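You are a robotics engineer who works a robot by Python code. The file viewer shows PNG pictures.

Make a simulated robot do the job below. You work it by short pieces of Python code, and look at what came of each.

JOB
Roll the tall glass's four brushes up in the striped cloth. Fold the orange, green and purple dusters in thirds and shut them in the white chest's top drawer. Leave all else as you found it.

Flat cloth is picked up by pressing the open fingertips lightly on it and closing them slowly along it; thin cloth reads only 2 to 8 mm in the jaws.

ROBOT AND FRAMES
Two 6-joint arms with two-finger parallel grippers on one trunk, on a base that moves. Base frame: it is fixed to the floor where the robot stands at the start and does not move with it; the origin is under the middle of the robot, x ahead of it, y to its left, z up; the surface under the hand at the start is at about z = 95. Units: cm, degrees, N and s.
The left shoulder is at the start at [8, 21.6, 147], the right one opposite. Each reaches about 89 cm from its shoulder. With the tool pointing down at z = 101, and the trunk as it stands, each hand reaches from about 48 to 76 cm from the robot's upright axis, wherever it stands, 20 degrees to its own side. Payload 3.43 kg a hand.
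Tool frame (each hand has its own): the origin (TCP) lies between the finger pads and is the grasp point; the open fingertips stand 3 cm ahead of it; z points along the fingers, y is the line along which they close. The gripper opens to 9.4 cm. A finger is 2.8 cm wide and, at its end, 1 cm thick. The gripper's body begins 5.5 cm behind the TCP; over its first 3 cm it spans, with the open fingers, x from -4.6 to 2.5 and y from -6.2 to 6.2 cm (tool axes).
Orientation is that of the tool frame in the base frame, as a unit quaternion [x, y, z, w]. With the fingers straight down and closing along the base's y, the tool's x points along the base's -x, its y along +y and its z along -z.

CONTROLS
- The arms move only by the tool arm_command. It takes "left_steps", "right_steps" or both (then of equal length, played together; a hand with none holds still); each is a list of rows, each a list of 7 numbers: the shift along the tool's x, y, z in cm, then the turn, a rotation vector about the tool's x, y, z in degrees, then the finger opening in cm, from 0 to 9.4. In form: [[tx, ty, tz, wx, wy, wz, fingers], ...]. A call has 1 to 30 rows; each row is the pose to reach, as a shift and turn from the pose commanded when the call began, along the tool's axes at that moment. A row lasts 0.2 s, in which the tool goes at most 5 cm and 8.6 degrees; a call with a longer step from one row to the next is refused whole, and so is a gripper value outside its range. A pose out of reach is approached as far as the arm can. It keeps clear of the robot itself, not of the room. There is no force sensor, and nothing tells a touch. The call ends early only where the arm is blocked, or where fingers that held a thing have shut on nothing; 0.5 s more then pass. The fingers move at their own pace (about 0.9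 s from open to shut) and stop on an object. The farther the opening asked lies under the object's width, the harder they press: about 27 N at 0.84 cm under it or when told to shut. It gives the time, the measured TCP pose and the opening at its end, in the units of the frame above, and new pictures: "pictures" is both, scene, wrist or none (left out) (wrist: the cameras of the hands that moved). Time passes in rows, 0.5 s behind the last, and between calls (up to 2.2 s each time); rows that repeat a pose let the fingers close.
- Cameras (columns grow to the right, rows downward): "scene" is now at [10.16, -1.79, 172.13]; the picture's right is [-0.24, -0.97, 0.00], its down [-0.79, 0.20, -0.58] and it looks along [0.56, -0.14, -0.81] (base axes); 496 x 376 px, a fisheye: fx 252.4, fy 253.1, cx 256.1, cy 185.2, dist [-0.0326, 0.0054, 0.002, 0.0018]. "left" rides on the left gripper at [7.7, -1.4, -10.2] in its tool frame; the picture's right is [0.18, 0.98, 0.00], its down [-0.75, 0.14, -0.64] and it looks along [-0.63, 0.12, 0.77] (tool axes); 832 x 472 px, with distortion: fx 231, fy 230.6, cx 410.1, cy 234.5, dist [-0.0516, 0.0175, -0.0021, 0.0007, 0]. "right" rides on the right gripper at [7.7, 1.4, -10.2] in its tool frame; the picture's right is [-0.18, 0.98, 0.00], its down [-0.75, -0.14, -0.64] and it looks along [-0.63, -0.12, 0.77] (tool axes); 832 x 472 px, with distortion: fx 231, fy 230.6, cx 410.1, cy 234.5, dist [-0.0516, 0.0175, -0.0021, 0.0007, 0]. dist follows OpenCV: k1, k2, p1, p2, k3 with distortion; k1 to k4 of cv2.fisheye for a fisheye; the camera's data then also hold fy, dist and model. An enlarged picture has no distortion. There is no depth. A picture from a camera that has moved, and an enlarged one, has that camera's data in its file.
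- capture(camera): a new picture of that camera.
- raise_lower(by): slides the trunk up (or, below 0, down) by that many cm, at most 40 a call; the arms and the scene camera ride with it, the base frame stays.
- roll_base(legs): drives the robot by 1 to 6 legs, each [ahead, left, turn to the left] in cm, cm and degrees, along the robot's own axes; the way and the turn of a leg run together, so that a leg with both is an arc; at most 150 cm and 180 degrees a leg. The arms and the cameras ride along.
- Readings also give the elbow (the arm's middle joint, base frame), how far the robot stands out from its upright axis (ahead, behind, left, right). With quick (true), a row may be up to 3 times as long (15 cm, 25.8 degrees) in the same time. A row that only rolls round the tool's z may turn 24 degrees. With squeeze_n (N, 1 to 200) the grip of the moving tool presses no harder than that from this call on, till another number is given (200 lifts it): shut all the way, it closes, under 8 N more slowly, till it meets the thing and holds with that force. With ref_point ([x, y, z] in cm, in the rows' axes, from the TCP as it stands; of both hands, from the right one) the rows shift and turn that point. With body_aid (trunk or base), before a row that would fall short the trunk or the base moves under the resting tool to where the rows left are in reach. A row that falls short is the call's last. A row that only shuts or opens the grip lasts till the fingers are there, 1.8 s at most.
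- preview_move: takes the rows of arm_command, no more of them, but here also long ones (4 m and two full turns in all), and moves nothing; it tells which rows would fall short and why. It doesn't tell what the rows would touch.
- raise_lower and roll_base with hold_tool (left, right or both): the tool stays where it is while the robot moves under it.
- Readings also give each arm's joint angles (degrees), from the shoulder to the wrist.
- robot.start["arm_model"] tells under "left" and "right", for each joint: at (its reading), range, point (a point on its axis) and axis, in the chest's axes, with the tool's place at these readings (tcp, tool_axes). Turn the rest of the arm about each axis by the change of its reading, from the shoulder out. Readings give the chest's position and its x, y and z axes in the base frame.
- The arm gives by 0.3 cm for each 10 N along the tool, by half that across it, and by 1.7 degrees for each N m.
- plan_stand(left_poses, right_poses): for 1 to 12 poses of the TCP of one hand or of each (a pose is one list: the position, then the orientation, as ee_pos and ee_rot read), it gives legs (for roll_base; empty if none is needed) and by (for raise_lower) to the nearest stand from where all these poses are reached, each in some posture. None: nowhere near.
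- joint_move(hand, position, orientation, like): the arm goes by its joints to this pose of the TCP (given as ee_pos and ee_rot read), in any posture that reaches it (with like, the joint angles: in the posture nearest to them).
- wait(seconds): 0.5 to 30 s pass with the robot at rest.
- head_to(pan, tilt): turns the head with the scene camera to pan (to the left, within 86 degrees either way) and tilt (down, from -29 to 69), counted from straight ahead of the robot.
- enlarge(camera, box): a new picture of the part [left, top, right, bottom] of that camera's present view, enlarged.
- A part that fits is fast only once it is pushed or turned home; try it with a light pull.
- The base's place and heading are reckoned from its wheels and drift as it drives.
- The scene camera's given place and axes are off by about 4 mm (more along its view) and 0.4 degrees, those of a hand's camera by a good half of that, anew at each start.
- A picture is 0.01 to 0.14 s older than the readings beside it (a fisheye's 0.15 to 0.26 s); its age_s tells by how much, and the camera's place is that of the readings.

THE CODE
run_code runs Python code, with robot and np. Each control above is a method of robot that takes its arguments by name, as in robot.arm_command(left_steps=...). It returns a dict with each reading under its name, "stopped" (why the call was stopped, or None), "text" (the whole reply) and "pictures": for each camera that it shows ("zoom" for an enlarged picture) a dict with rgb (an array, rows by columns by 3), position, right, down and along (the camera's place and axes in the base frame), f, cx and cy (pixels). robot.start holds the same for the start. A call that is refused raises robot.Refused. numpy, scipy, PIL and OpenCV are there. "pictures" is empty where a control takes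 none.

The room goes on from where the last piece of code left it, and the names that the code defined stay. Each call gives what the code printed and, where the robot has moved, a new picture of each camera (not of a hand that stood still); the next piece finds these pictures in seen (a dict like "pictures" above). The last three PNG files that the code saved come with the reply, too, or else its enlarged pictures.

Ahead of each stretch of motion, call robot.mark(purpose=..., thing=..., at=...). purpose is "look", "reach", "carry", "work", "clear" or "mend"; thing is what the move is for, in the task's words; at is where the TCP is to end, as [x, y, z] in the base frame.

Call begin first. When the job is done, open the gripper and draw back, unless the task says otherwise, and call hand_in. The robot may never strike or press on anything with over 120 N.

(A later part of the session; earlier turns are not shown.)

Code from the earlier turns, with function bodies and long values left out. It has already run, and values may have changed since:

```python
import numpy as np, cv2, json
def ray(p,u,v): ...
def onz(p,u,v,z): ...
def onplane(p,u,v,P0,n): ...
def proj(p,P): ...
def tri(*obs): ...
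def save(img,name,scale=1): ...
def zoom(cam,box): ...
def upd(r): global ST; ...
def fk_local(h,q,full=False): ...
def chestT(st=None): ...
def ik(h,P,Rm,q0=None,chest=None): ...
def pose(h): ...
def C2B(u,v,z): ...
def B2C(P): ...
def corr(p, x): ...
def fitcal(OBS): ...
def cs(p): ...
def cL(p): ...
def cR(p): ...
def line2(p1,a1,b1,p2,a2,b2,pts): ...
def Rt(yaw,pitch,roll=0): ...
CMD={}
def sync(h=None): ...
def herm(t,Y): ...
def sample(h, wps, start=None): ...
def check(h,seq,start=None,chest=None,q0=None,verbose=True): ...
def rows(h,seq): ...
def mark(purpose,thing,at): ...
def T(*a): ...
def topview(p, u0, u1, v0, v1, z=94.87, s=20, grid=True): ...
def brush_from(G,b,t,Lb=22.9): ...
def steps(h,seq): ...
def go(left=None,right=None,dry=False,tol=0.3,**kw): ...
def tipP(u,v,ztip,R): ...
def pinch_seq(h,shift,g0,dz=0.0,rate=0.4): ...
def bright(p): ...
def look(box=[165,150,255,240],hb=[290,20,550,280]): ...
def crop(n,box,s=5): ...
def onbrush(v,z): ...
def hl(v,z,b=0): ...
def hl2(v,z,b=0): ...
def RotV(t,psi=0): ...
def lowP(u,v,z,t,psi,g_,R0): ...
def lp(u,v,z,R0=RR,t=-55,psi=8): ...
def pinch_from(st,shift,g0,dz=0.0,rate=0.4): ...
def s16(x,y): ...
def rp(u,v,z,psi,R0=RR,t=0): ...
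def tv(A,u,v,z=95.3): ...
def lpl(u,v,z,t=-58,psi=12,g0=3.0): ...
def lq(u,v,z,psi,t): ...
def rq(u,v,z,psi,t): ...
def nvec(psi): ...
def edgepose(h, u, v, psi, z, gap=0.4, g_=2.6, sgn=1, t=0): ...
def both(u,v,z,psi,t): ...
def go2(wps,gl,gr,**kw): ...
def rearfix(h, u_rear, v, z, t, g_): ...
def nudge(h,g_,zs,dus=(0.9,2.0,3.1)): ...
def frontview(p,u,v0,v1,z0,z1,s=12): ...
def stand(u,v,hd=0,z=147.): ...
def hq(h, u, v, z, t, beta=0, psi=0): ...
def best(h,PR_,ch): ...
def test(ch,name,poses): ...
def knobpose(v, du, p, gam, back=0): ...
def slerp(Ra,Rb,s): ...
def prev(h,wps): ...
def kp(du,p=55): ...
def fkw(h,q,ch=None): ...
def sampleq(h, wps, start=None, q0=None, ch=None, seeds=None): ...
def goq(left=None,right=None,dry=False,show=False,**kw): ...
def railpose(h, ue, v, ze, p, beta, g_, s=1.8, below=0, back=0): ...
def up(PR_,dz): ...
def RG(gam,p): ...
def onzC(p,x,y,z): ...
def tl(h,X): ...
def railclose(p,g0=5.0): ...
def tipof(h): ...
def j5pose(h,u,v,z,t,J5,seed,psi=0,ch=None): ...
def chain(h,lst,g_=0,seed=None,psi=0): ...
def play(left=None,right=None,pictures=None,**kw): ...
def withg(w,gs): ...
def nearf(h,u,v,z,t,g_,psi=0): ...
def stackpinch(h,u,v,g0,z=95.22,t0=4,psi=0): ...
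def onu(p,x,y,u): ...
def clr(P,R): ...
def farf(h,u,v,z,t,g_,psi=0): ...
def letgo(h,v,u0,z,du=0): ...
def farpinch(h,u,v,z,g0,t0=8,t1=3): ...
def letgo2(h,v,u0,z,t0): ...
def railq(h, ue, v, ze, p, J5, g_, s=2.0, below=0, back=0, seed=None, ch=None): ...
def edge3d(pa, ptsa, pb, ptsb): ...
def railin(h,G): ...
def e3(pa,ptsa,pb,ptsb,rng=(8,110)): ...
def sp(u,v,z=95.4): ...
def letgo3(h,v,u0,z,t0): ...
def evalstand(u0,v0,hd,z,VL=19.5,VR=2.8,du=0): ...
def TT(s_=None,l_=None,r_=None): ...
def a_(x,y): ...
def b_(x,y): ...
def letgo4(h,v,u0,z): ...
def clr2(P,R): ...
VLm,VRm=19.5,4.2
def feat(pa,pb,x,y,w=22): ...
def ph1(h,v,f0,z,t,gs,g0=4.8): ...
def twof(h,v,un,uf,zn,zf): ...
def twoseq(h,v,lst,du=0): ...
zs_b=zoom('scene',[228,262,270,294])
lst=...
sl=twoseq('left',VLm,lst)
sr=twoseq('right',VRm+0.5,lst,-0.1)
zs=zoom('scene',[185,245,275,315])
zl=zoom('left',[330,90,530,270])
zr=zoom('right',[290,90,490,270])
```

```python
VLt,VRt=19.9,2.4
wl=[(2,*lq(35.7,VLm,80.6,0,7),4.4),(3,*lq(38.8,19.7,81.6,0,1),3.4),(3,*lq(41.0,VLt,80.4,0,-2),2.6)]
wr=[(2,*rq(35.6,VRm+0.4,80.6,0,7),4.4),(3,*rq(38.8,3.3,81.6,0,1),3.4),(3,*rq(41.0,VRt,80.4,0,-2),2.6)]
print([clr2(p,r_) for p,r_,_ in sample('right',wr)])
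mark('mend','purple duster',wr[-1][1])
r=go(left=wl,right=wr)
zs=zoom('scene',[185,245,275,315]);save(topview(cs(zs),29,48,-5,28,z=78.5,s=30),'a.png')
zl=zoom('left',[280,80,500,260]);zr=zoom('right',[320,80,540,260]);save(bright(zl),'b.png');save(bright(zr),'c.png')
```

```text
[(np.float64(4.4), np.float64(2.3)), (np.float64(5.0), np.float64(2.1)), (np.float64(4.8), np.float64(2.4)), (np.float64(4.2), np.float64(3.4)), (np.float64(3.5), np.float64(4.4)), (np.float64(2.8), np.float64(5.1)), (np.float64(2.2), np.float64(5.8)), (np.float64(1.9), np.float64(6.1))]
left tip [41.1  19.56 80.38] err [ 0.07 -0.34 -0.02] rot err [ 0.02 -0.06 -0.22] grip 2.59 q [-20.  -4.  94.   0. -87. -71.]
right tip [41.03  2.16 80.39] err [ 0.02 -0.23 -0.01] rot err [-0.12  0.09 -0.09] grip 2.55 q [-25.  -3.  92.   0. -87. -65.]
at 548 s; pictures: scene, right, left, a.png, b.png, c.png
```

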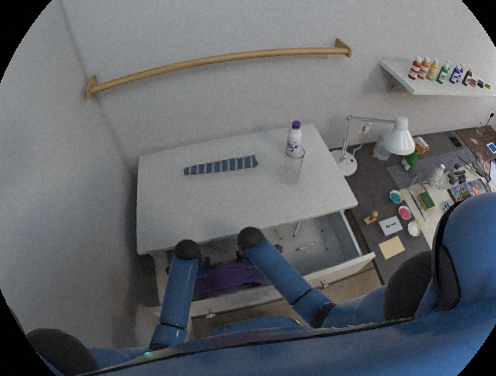

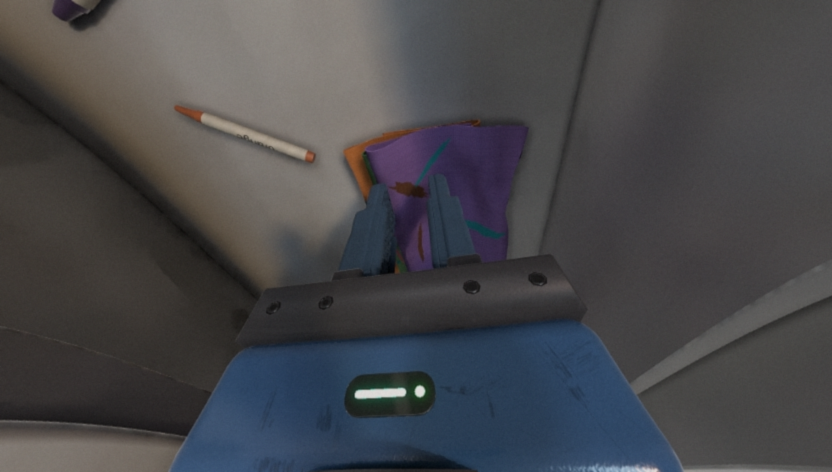

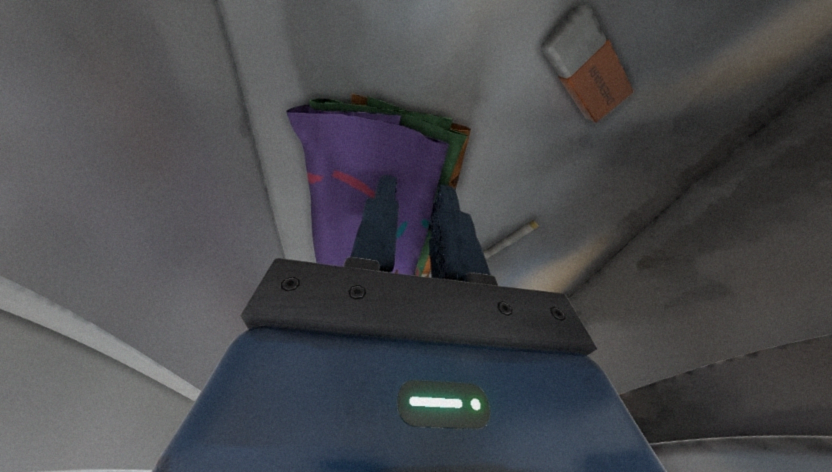

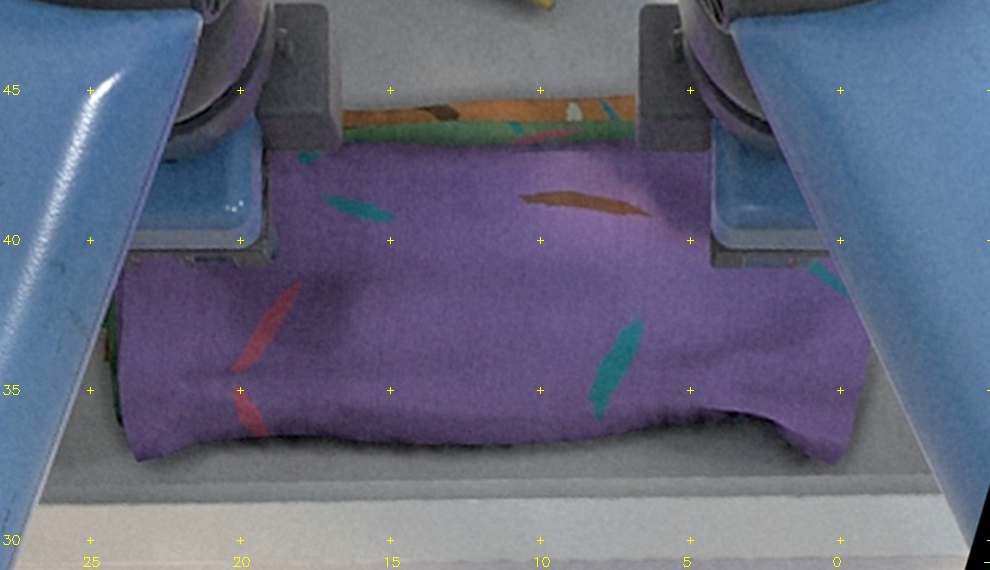

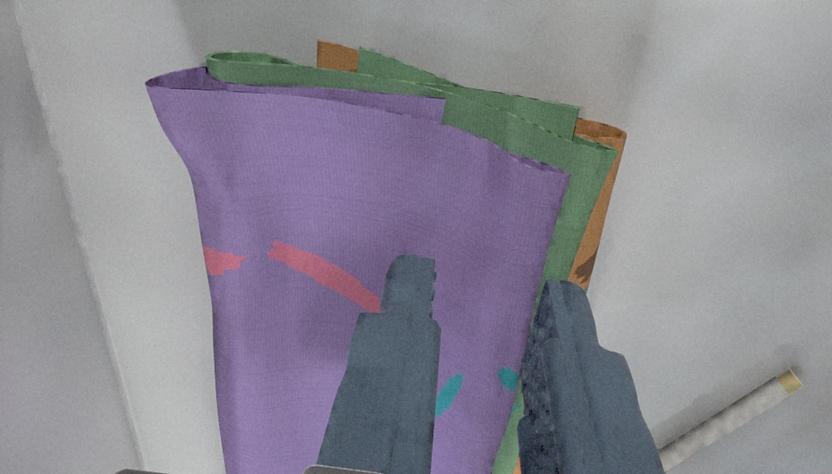

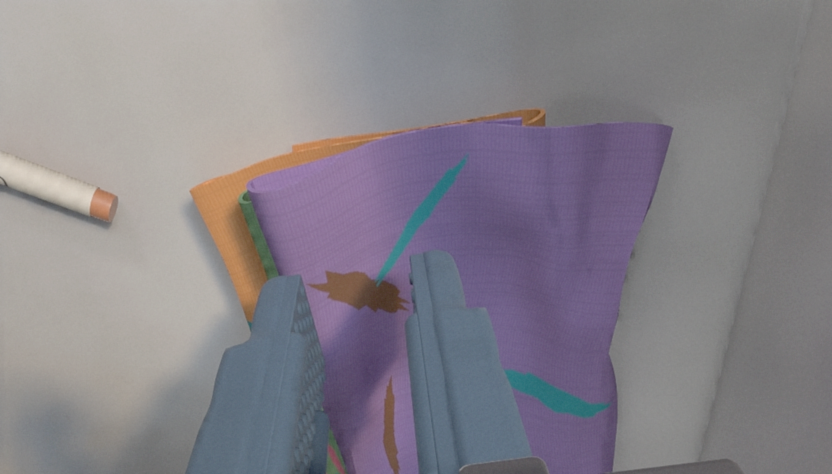

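```python
zl6=cL(zl);zr6=cR(zr);z=78.5
def pr_(p,d): print({k_:onzC(p,*xy,z)[:2].round(1).tolist() for k_,xy in d.items()})
pr_(zl6,{'far end':(570,175),'far2':(545,265),'far3':(520,370),'near corner':(147,83),'C edge':(445,99),'g near':(207,60),'g far':(615,150),'gA':(360,47),'gC':(580,107),'oA':(317,41),'o far':(626,133)})
pr_(zr6,{'far end':(248,186),'far2':(277,272),'far3':(330,420),'near corner':(672,127),'A edge':(521,120),'g far':(240,197),'o far':(191,189),'o near':(545,113),'oC':(293,146)})
```

```text
{'far end': [43.1, 22.6], 'far2': [43.1, 20.2], 'far3': [43.3, 16.5], 'near corner': [33.2, 23.0], 'C edge': [39.8, 23.8], 'g near': [34.6, 23.7], 'g far': [44.0, 23.4], 'gA': [37.8, 24.5], 'gC': [42.9, 24.2], 'oA': [36.9, 24.4], 'o far': [44.1, 23.8]}
{'far end': [43.4, -0.8], 'far2': [43.4, 1.7], 'far3': [43.2, 7.4], 'near corner': [33.1, -0.4], 'A edge': [36.6, -1.2], 'g far': [43.7, -0.6], 'o far': [44.9, -1.0], 'o near': [36.1, -1.2], 'oC': [42.1, -1.6]}
at 548 s; pictures: none, as the robot has not moved
```

```python
def toppinch(h,v,u,z,gs):
    f=lq if h=='left' else rq
    return sample(h,[(2,*f(u,v,79.0,0,-1),2.6),(3,*f(u,v,z,0,-1),2.6)])+[(*f(u,v,z,0,-1),g_) for g_ in gs]
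gs=[2.6,2.25,1.9,1.5,1.5,1.5]
sl=toppinch('left',VLt,41.1,78.15,gs);sr=toppinch('right',VRt,41.25,78.2,gs)
print(min(min(clr2(p,r_)) for p,r_,_ in sl+sr))
mark('mend','purple duster',sr[-1][0])
r=play(left=sl,right=sr)
zs=zoom('scene',[185,245,275,315]);save(topview(cs(zs),29,48,-5,28,z=78.5,s=30),'a.png')
zl=zoom('left',[280,80,500,240]);zr=zoom('right',[320,90,540,250]);save(bright(zl),'b.png');save(bright(zr),'c.png')
```

```text
1.4
left tip [41.25 19.53 78.17] err [ 0.12 -0.37  0.02] rot err [-0.11 -0.17 -0.06] grip 1.52 q [-19.  -3.  88.   1. -84. -71.]
right tip [41.32  2.15 78.26] err [ 0.05 -0.25  0.06] rot err [-0.16 -0.1  -0.08] grip 1.44 q [-24.  -1.  86.   0. -84. -66.]
at 551 s; pictures: scene, right, left, a.png, b.png, c.png
```

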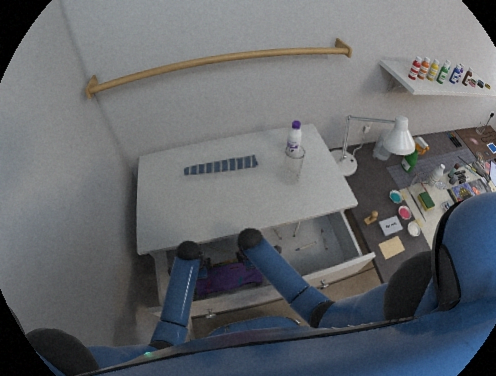

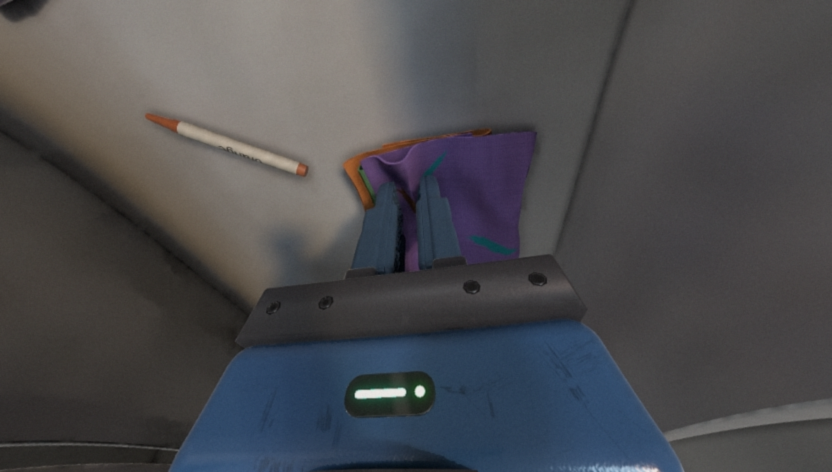

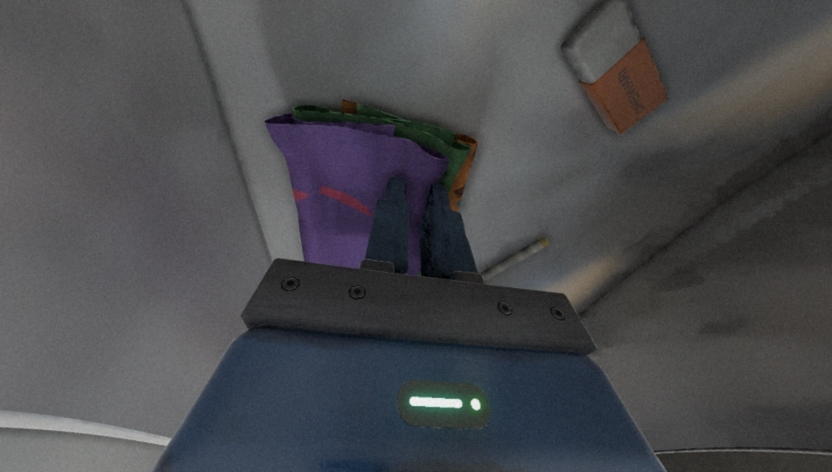

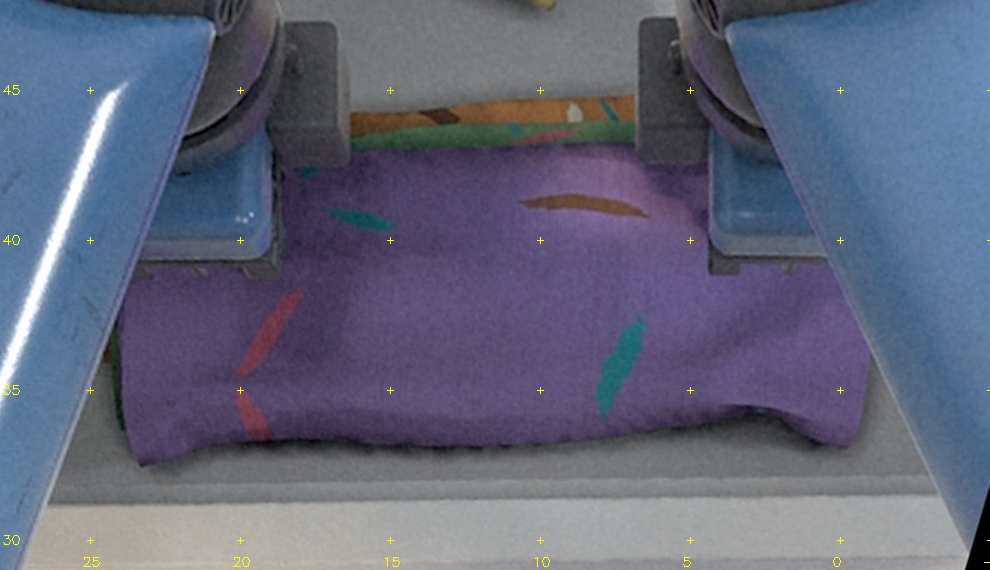

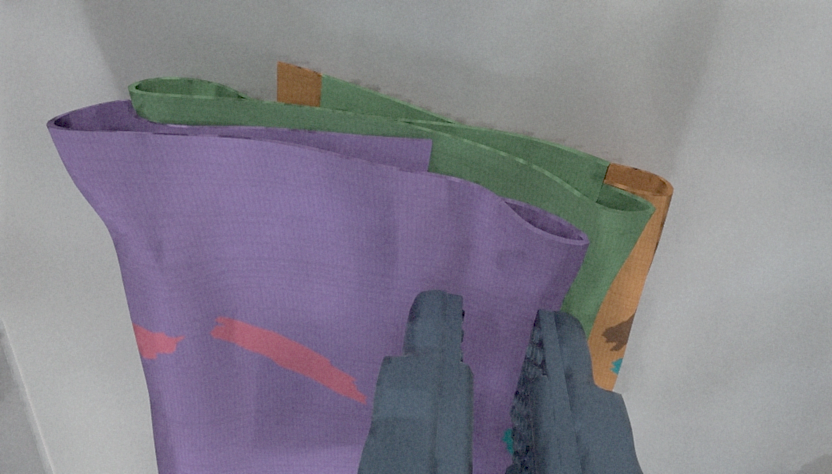

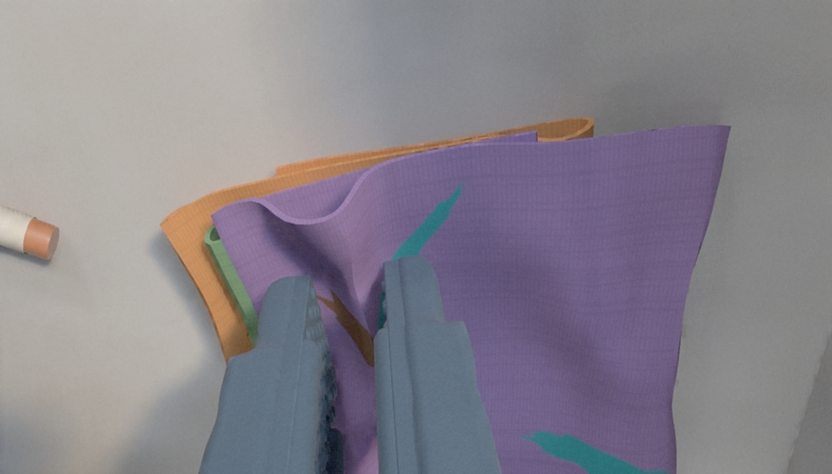

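```python
P,R,_=CMD['right']
sr=[(P,R,g_) for g_ in [1.2,0.7,0,0,0]]
sl=sample('left',[(2,*lq(41.1,VLt,79.1,0,-3),1.5),(2,*lq(40.7,VLt,79.1,0,-6),2.7),(1,*lq(40.6,VLt,78.8,0,-6),2.7),(3,*lq(40.6,VLt,78.08,0,-6),2.7)])
sl+=[(*lq(40.6,VLt,78.05,0,-6),g_) for g_ in [2.7,2.35,2.0,1.6,1.6,1.6]]
mark('mend','purple duster',sl[-1][0])
r=play(left=sl,right=sr)
zs=zoom('scene',[185,245,275,315]);save(topview(cs(zs),29,48,-5,28,z=78.5,s=30),'a.png')
zl=zoom('left',[280,80,500,240]);zr=zoom('right',[320,90,540,250]);save(bright(zl),'b.png');save(bright(zr),'c.png')
```

```text
left tip [40.7  19.53 78.09] err [ 0.07 -0.37  0.04] rot err [-0.09 -0.03 -0.11] grip 1.52 q [-21.  -7.  91.  -1. -79. -69.]
right tip [41.32  2.15 78.25] err [ 0.05 -0.25  0.05] rot err [-0.16 -0.1  -0.08] grip 0.22 q [-24.  -1.  86.   0. -84. -66.]
at 555 s; pictures: scene, right, left, a.png, b.png, c.png
```

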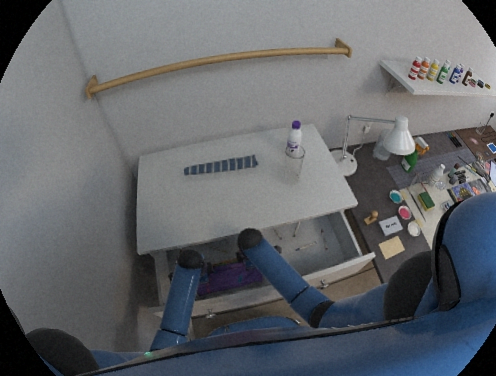

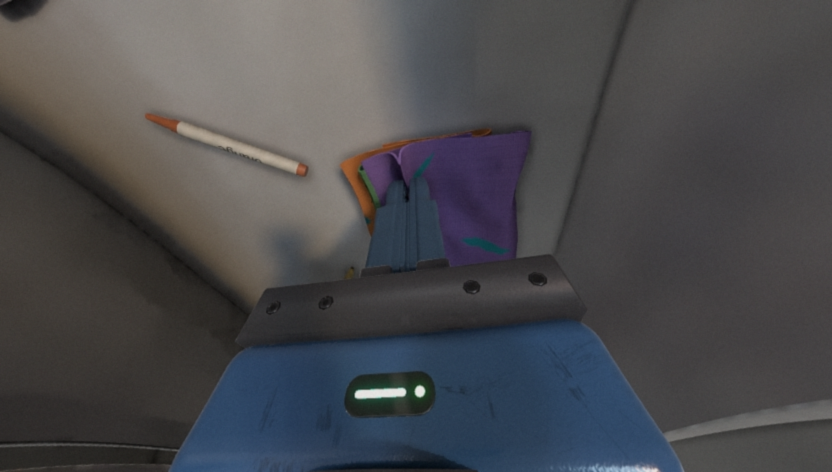

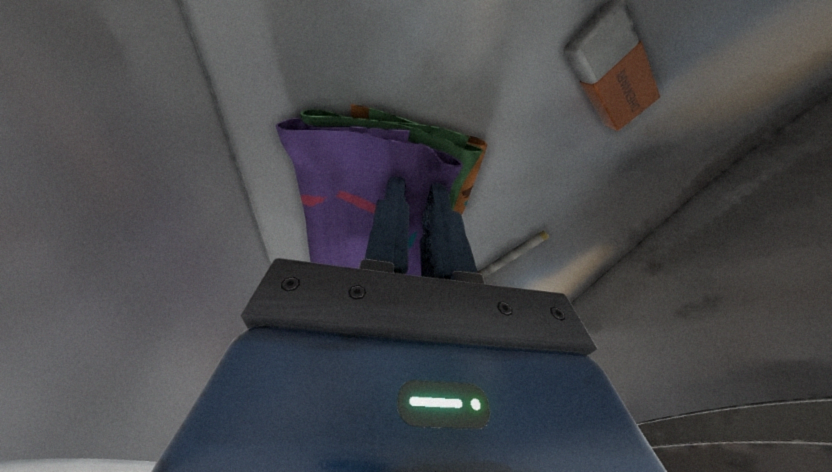

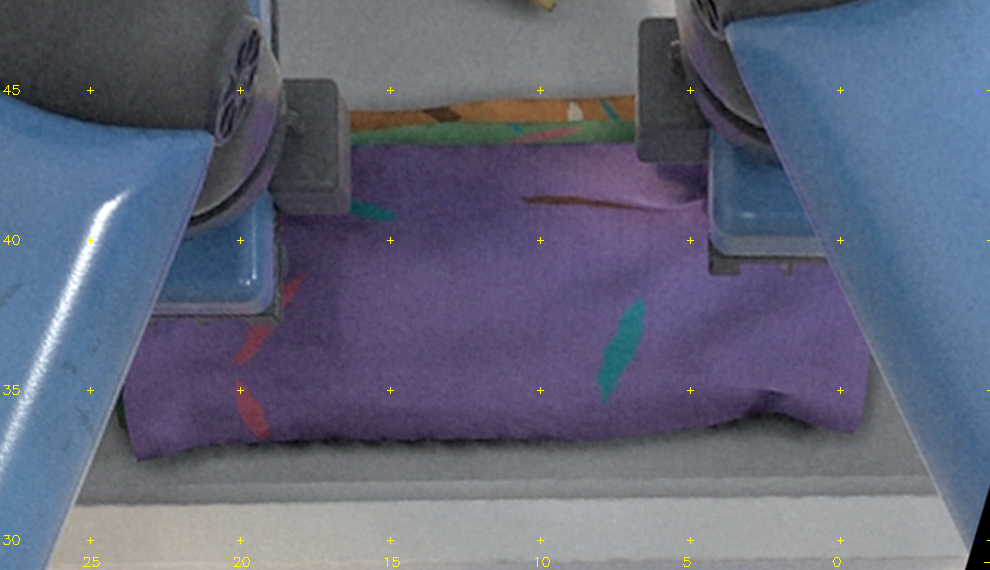

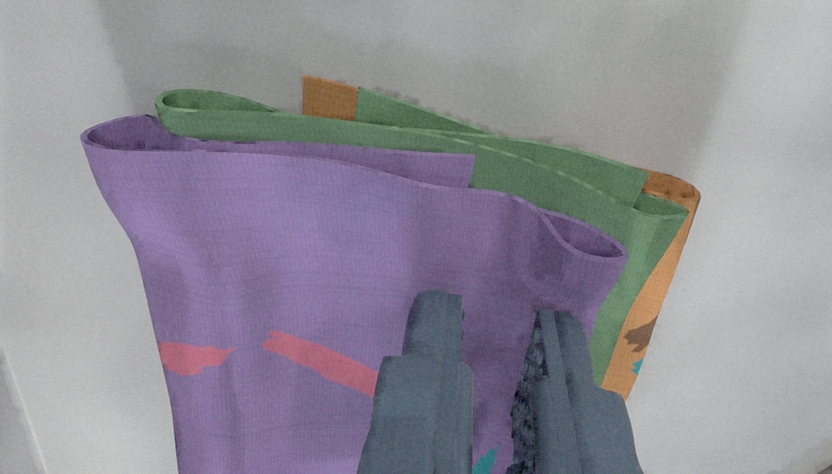

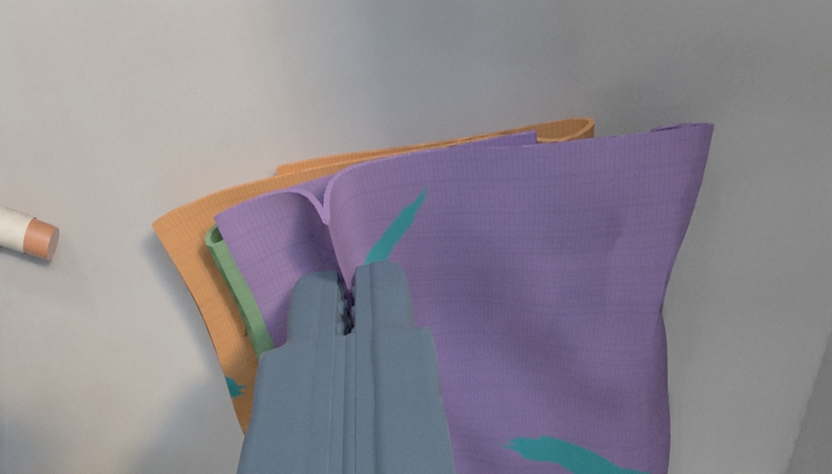

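```python
sl=sample('left',[(2,*lq(40.7,VLt,79.0,0,-4),1.5),(2,*lq(40.8,VLt,79.0,0,-2),2.8),(1,*lq(40.8,VLt,78.7,0,-1.5),2.8),(3,*lq(40.8,VLt,77.98,0,-1.5),2.8)])
sl+=[(*lq(40.8,VLt,77.95,0,-1.5),g_) for g_ in [2.8,2.45,2.1,1.7,1.7,1.7]]
mark('mend','purple duster',sl[-1][0])
r=play(left=sl)
zs=zoom('scene',[185,245,275,315]);save(topview(cs(zs),29,48,-5,28,z=78.5,s=30),'a.png')
zl=zoom('left',[280,80,500,240]);save(bright(zl),'b.png')
```

```text
left tip [40.85 19.6  77.96] err [ 0.04 -0.31  0.01] rot err [ 0.    0.09 -0.22] grip 1.63 q [-19.  -4.  88.   0. -83. -71.]
at 563 s; pictures: scene, left, a.png, b.png
```

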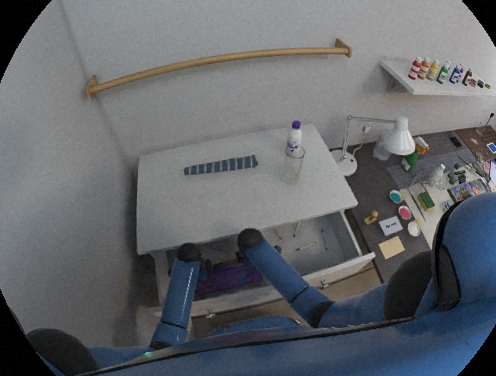

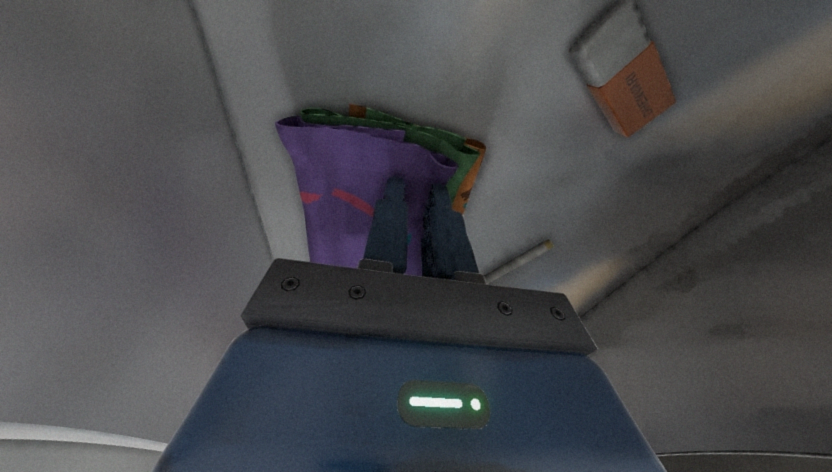

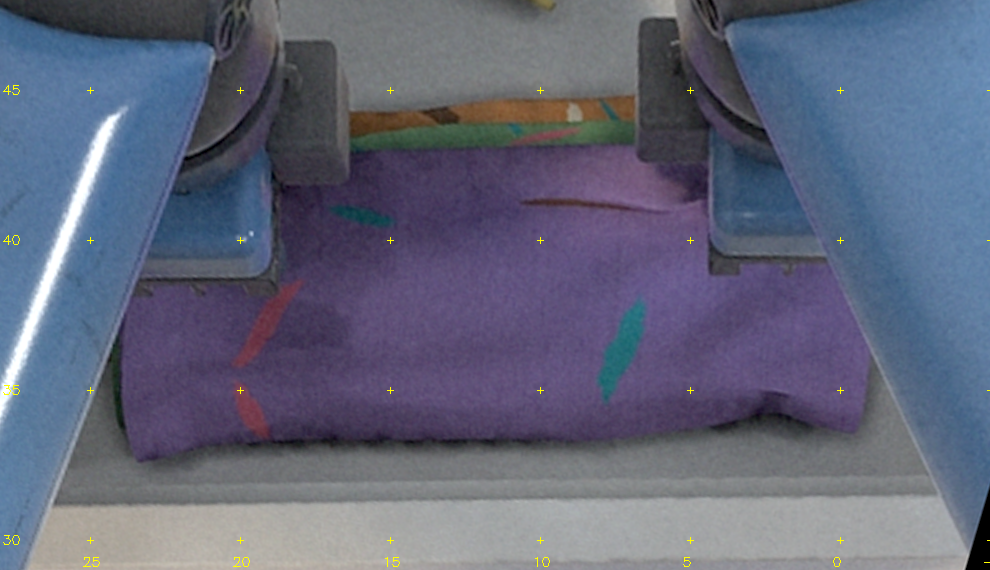

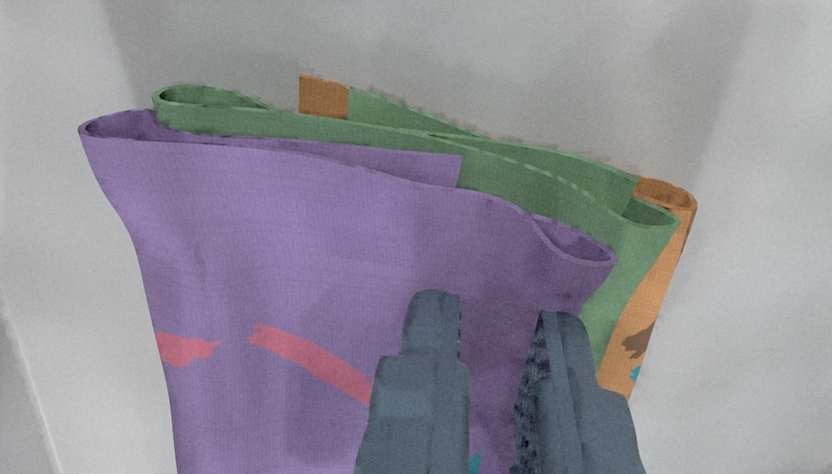

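```python
sl=sample('left',[(2,*lq(40.7,VLt-0.2,78.8,0,-2),1.7),(2,*lq(40.2,VLt-0.4,78.8,0,-1.5),2.9),(1,*lq(40.15,VLt-0.4,78.5,0,-1),2.9),(4,*lq(40.15,VLt-0.4,77.68,0,-1),2.9)])
mark('mend','purple duster',sl[-1][0])
r=play(left=sl)
zl=zoom('left',[280,80,500,240]);save(bright(zl),'b.png')
```

```text
left tip [40.22 19.12 77.86] err [ 0.05 -0.36  0.18] rot err [-0.42  0.01 -0.07] grip 2.92 q [-20.  -4.  89.   1. -83. -70.]
at 566 s; pictures: scene, left, b.png
```

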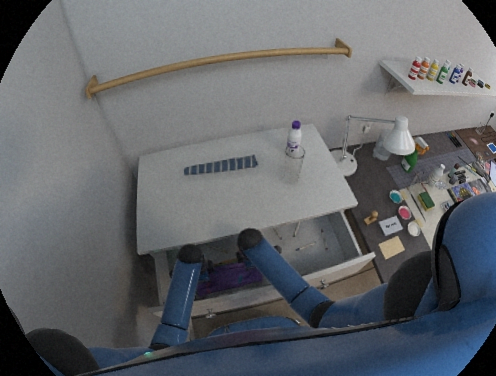

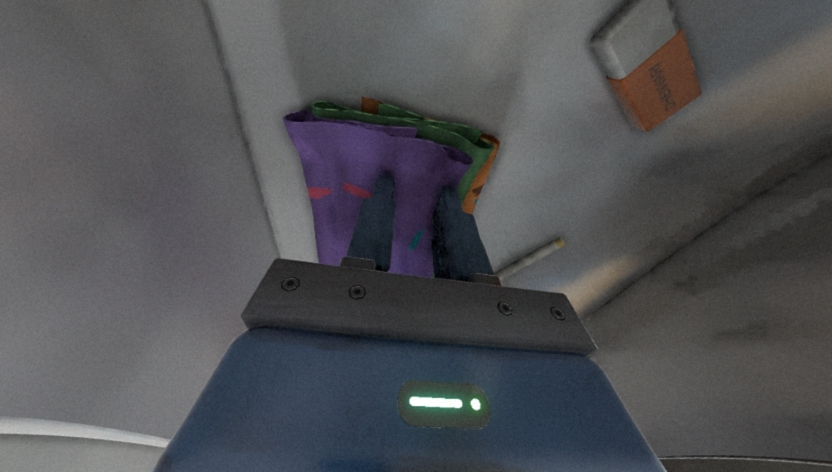

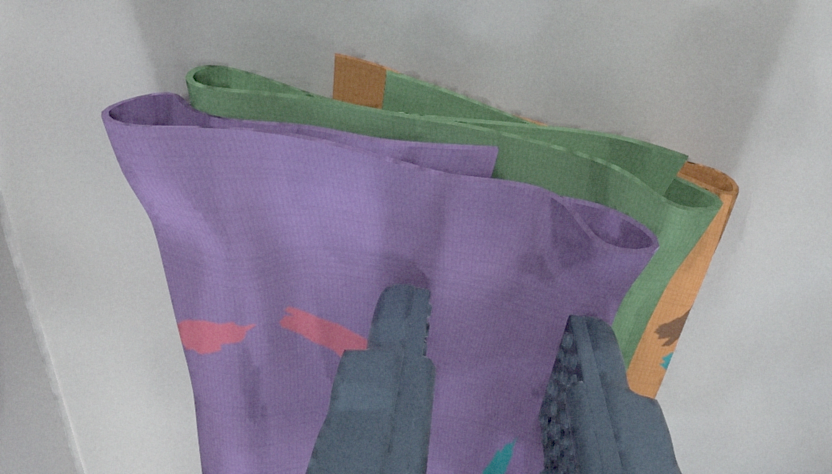

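```python
sl=[(*lq(40.15,VLt-0.4,77.77,0,-0.5),g_) for g_ in [2.9,2.55,2.2,1.85,1.5,1.5,1.5]]
mark('mend','purple duster',sl[-1][0])
r=play(left=sl)
zs=zoom('scene',[185,245,275,315]);save(topview(cs(zs),29,48,-5,28,z=78.5,s=30),'a.png')
zl=zoom('left',[280,80,500,240]);save(bright(zl),'b.png')
```

```text
left tip [40.2  19.1  77.88] err [ 0.03 -0.39  0.11] rot err [-0.36  0.07 -0.23] grip 1.52 q [-20.  -4.  88.   1. -84. -70.]
at 568 s; pictures: scene, left, a.png, b.png
```

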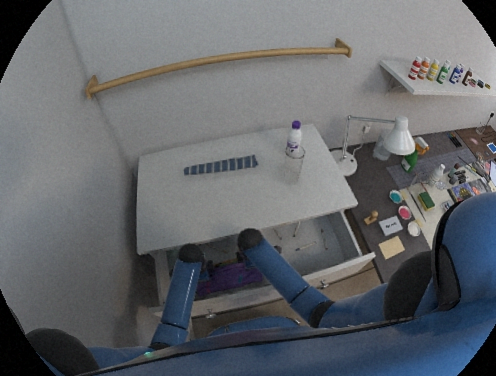

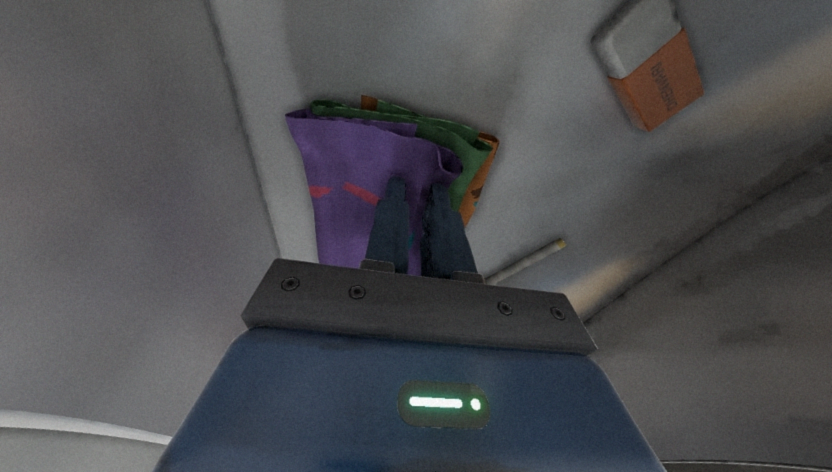

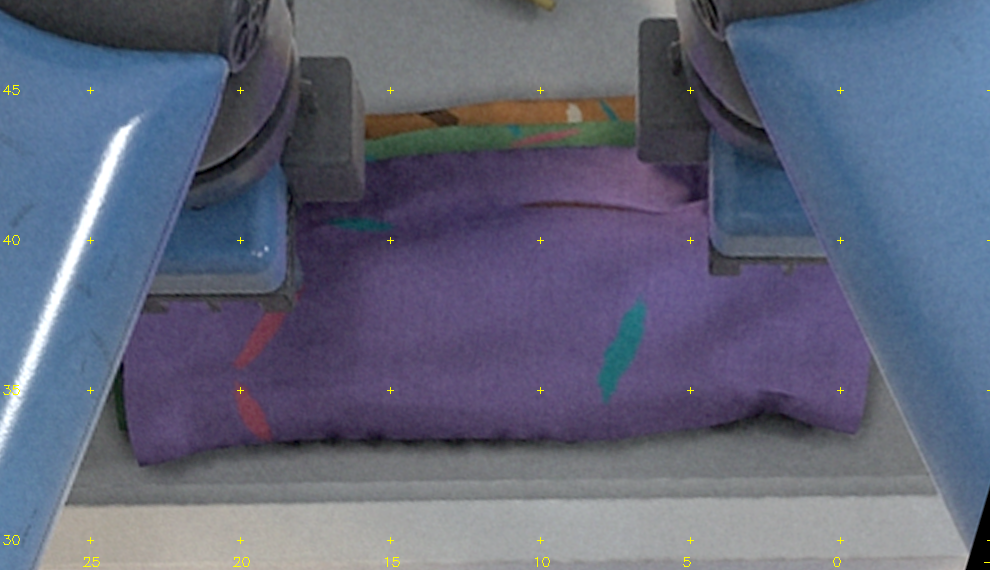

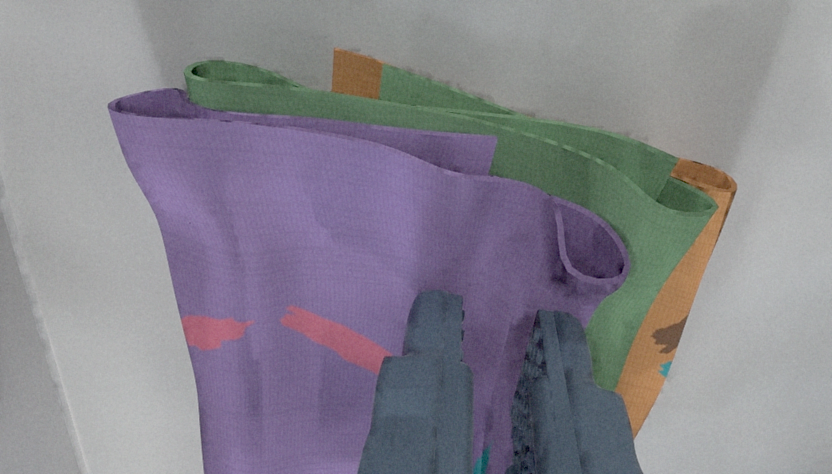

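```python
sl=[(*lq(40.15,VLt-0.4,77.8,0,-0.5),g_) for g_ in [1.2,0.7,0,0,0]]
mark('mend','purple duster',sl[-1][0])
r=play(left=sl)
if r['left_grip_width']>0.14:
    wl=[(2,*lq(40.15,VLt-0.4,79.0,0,-2),0),(3,*lq(40.2,VLt-0.4,81.2,0,-3),0)]
    wr=[(2,*rq(41.1,VRt,79.3,0,-2),0),(3,*rq(40.7,VRt,81.4,0,-3),0)]
    mark('mend','purple duster',wr[-1][1])
    r=go(left=wl,right=wr)
zs=zoom('scene',[185,245,275,315]);save(topview(cs(zs),29,48,-5,28,z=78.5,s=30),'a.png')
zl=zoom('left',[280,70,500,240]);zr=zoom('right',[320,80,540,250]);save(bright(zl),'b.png');save(bright(zr),'c.png')
```

```text
left tip [40.29 19.12 77.9 ] err [ 0.11 -0.37  0.1 ] rot err [-0.36 -0.09 -0.07] grip 0.22 q [-20.  -4.  88.   1. -83. -70.]
left tip [40.33 19.17 81.25] err [ 0.1  -0.33  0.05] rot err [-0.04 -0.11 -0.05] grip 0.22 q [-21.  -6.  97.  -0. -87. -69.]
right tip [40.72  2.21 81.45] err [ 0.02 -0.18  0.05] rot err [-0.07  0.28 -0.1 ] grip 0.22 q [-25.  -4.  95.  -0. -88. -65.]
at 571 s; pictures: scene, right, left, a.png, b.png, c.png
```

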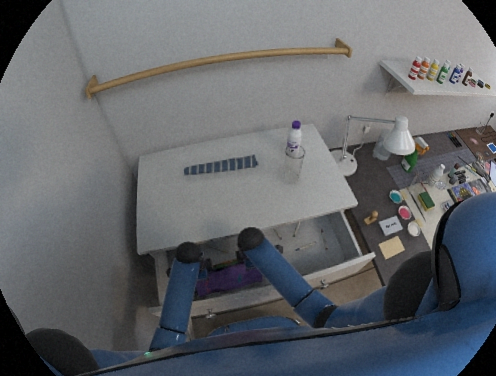

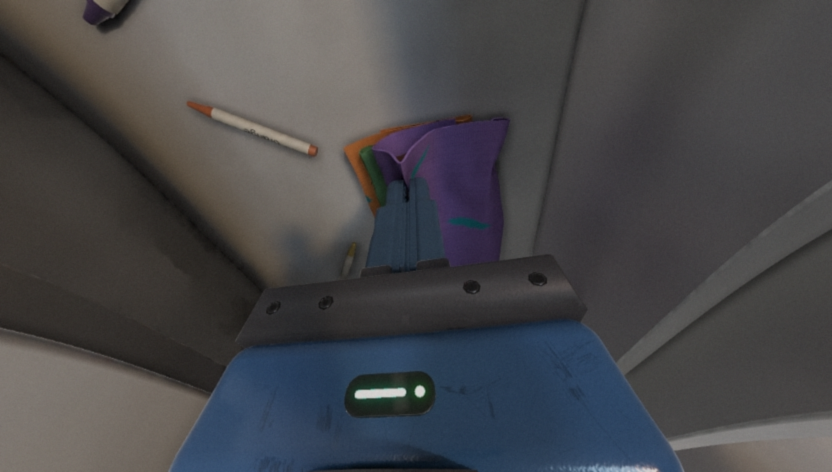

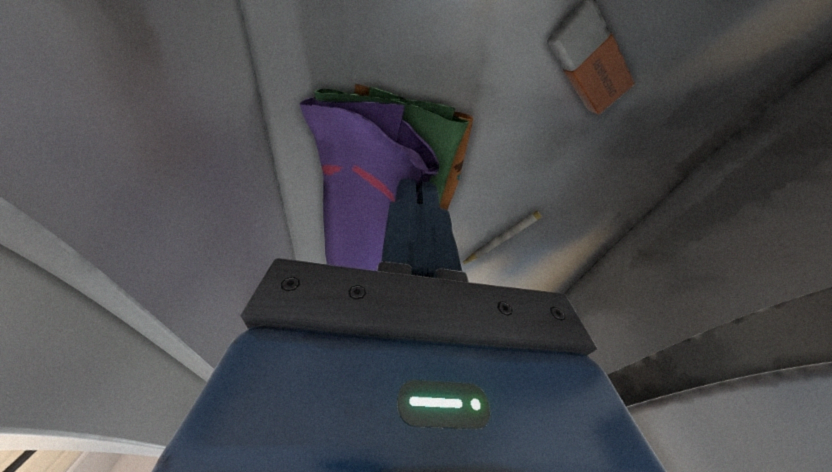

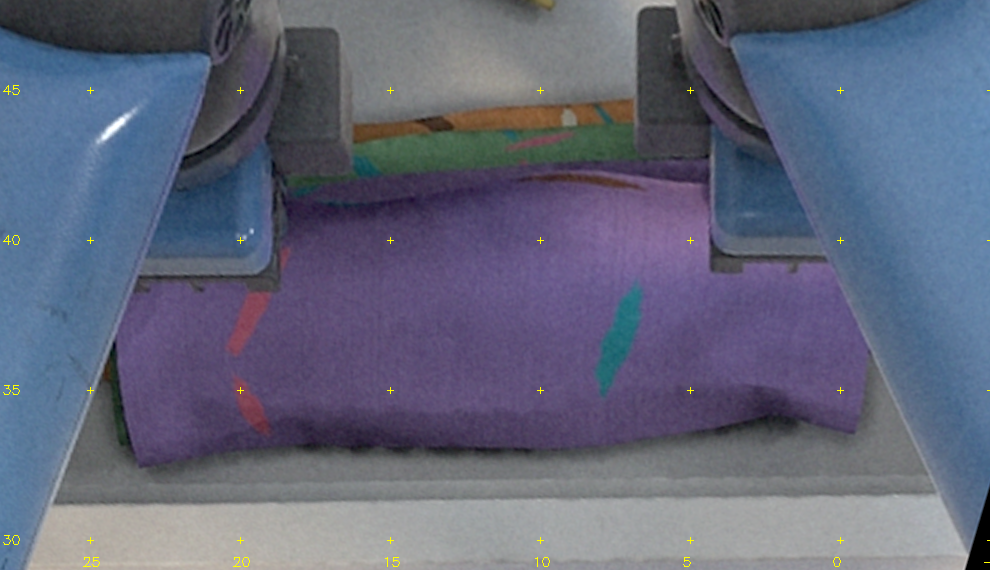

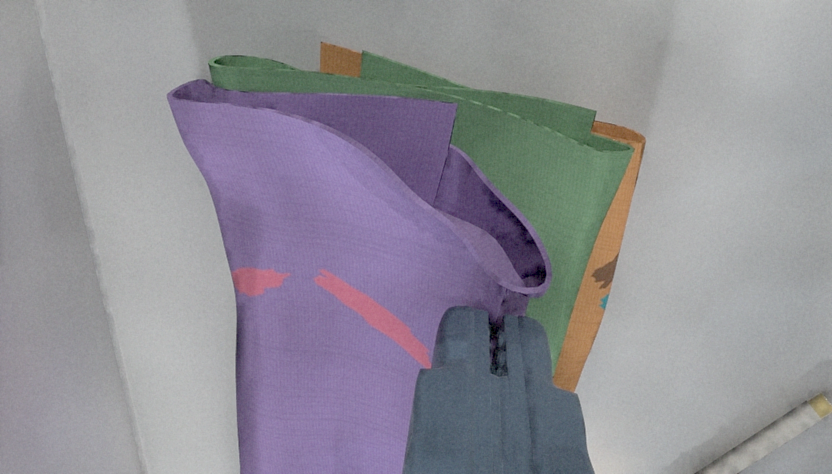

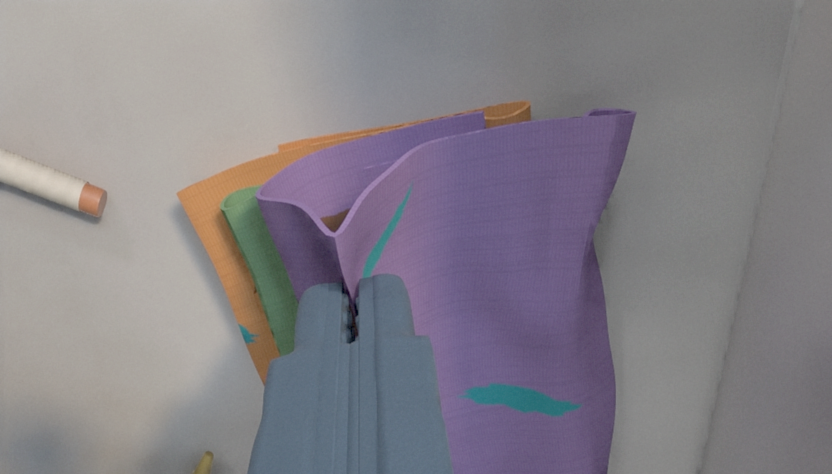

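```python
path=[(3,40.0,86,-8),(3,40.2,92.5,-15),(3,41.5,99.0,-22)]
wl=[(n,*lq(u-0.05,VLt-0.4,z,0,t),0) for n,u,z,t in path];wr=[(n,*rq(u+0.1,VRt,z,0,t),0) for n,u,z,t in path]
print(min(min(clr2(p,r_)) for p,r_,_ in sample('right',wr)))
mark('mend','purple duster',wr[-1][1])
r=go(left=wl,right=wr)
zs=zoom('scene',[170,200,330,320]);save(bright(zs),'a.png',1.6)
zl=zoom('left',[280,50,500,290]);zr=zoom('right',[330,50,550,290]);save(bright(zl),'b.png',1.5);save(bright(zr),'c.png',1.5)
```

```text
2.6
left tip [41.51 19.19 99.02] err [ 0.04 -0.29  0.02] rot err [-0.39 -0.05 -0.03] grip 0.18 q [-26. -12. 132.  -8. -99. -67.]
right tip [41.6   2.21 99.01] err [-0.02 -0.18  0.01] rot err [-0.24 -0.15 -0.06] grip 0.22 q [ -31.   -9.  129.  -11. -100.  -62.]
at 576 s; pictures: scene, right, left, a.png, b.png, c.png
```

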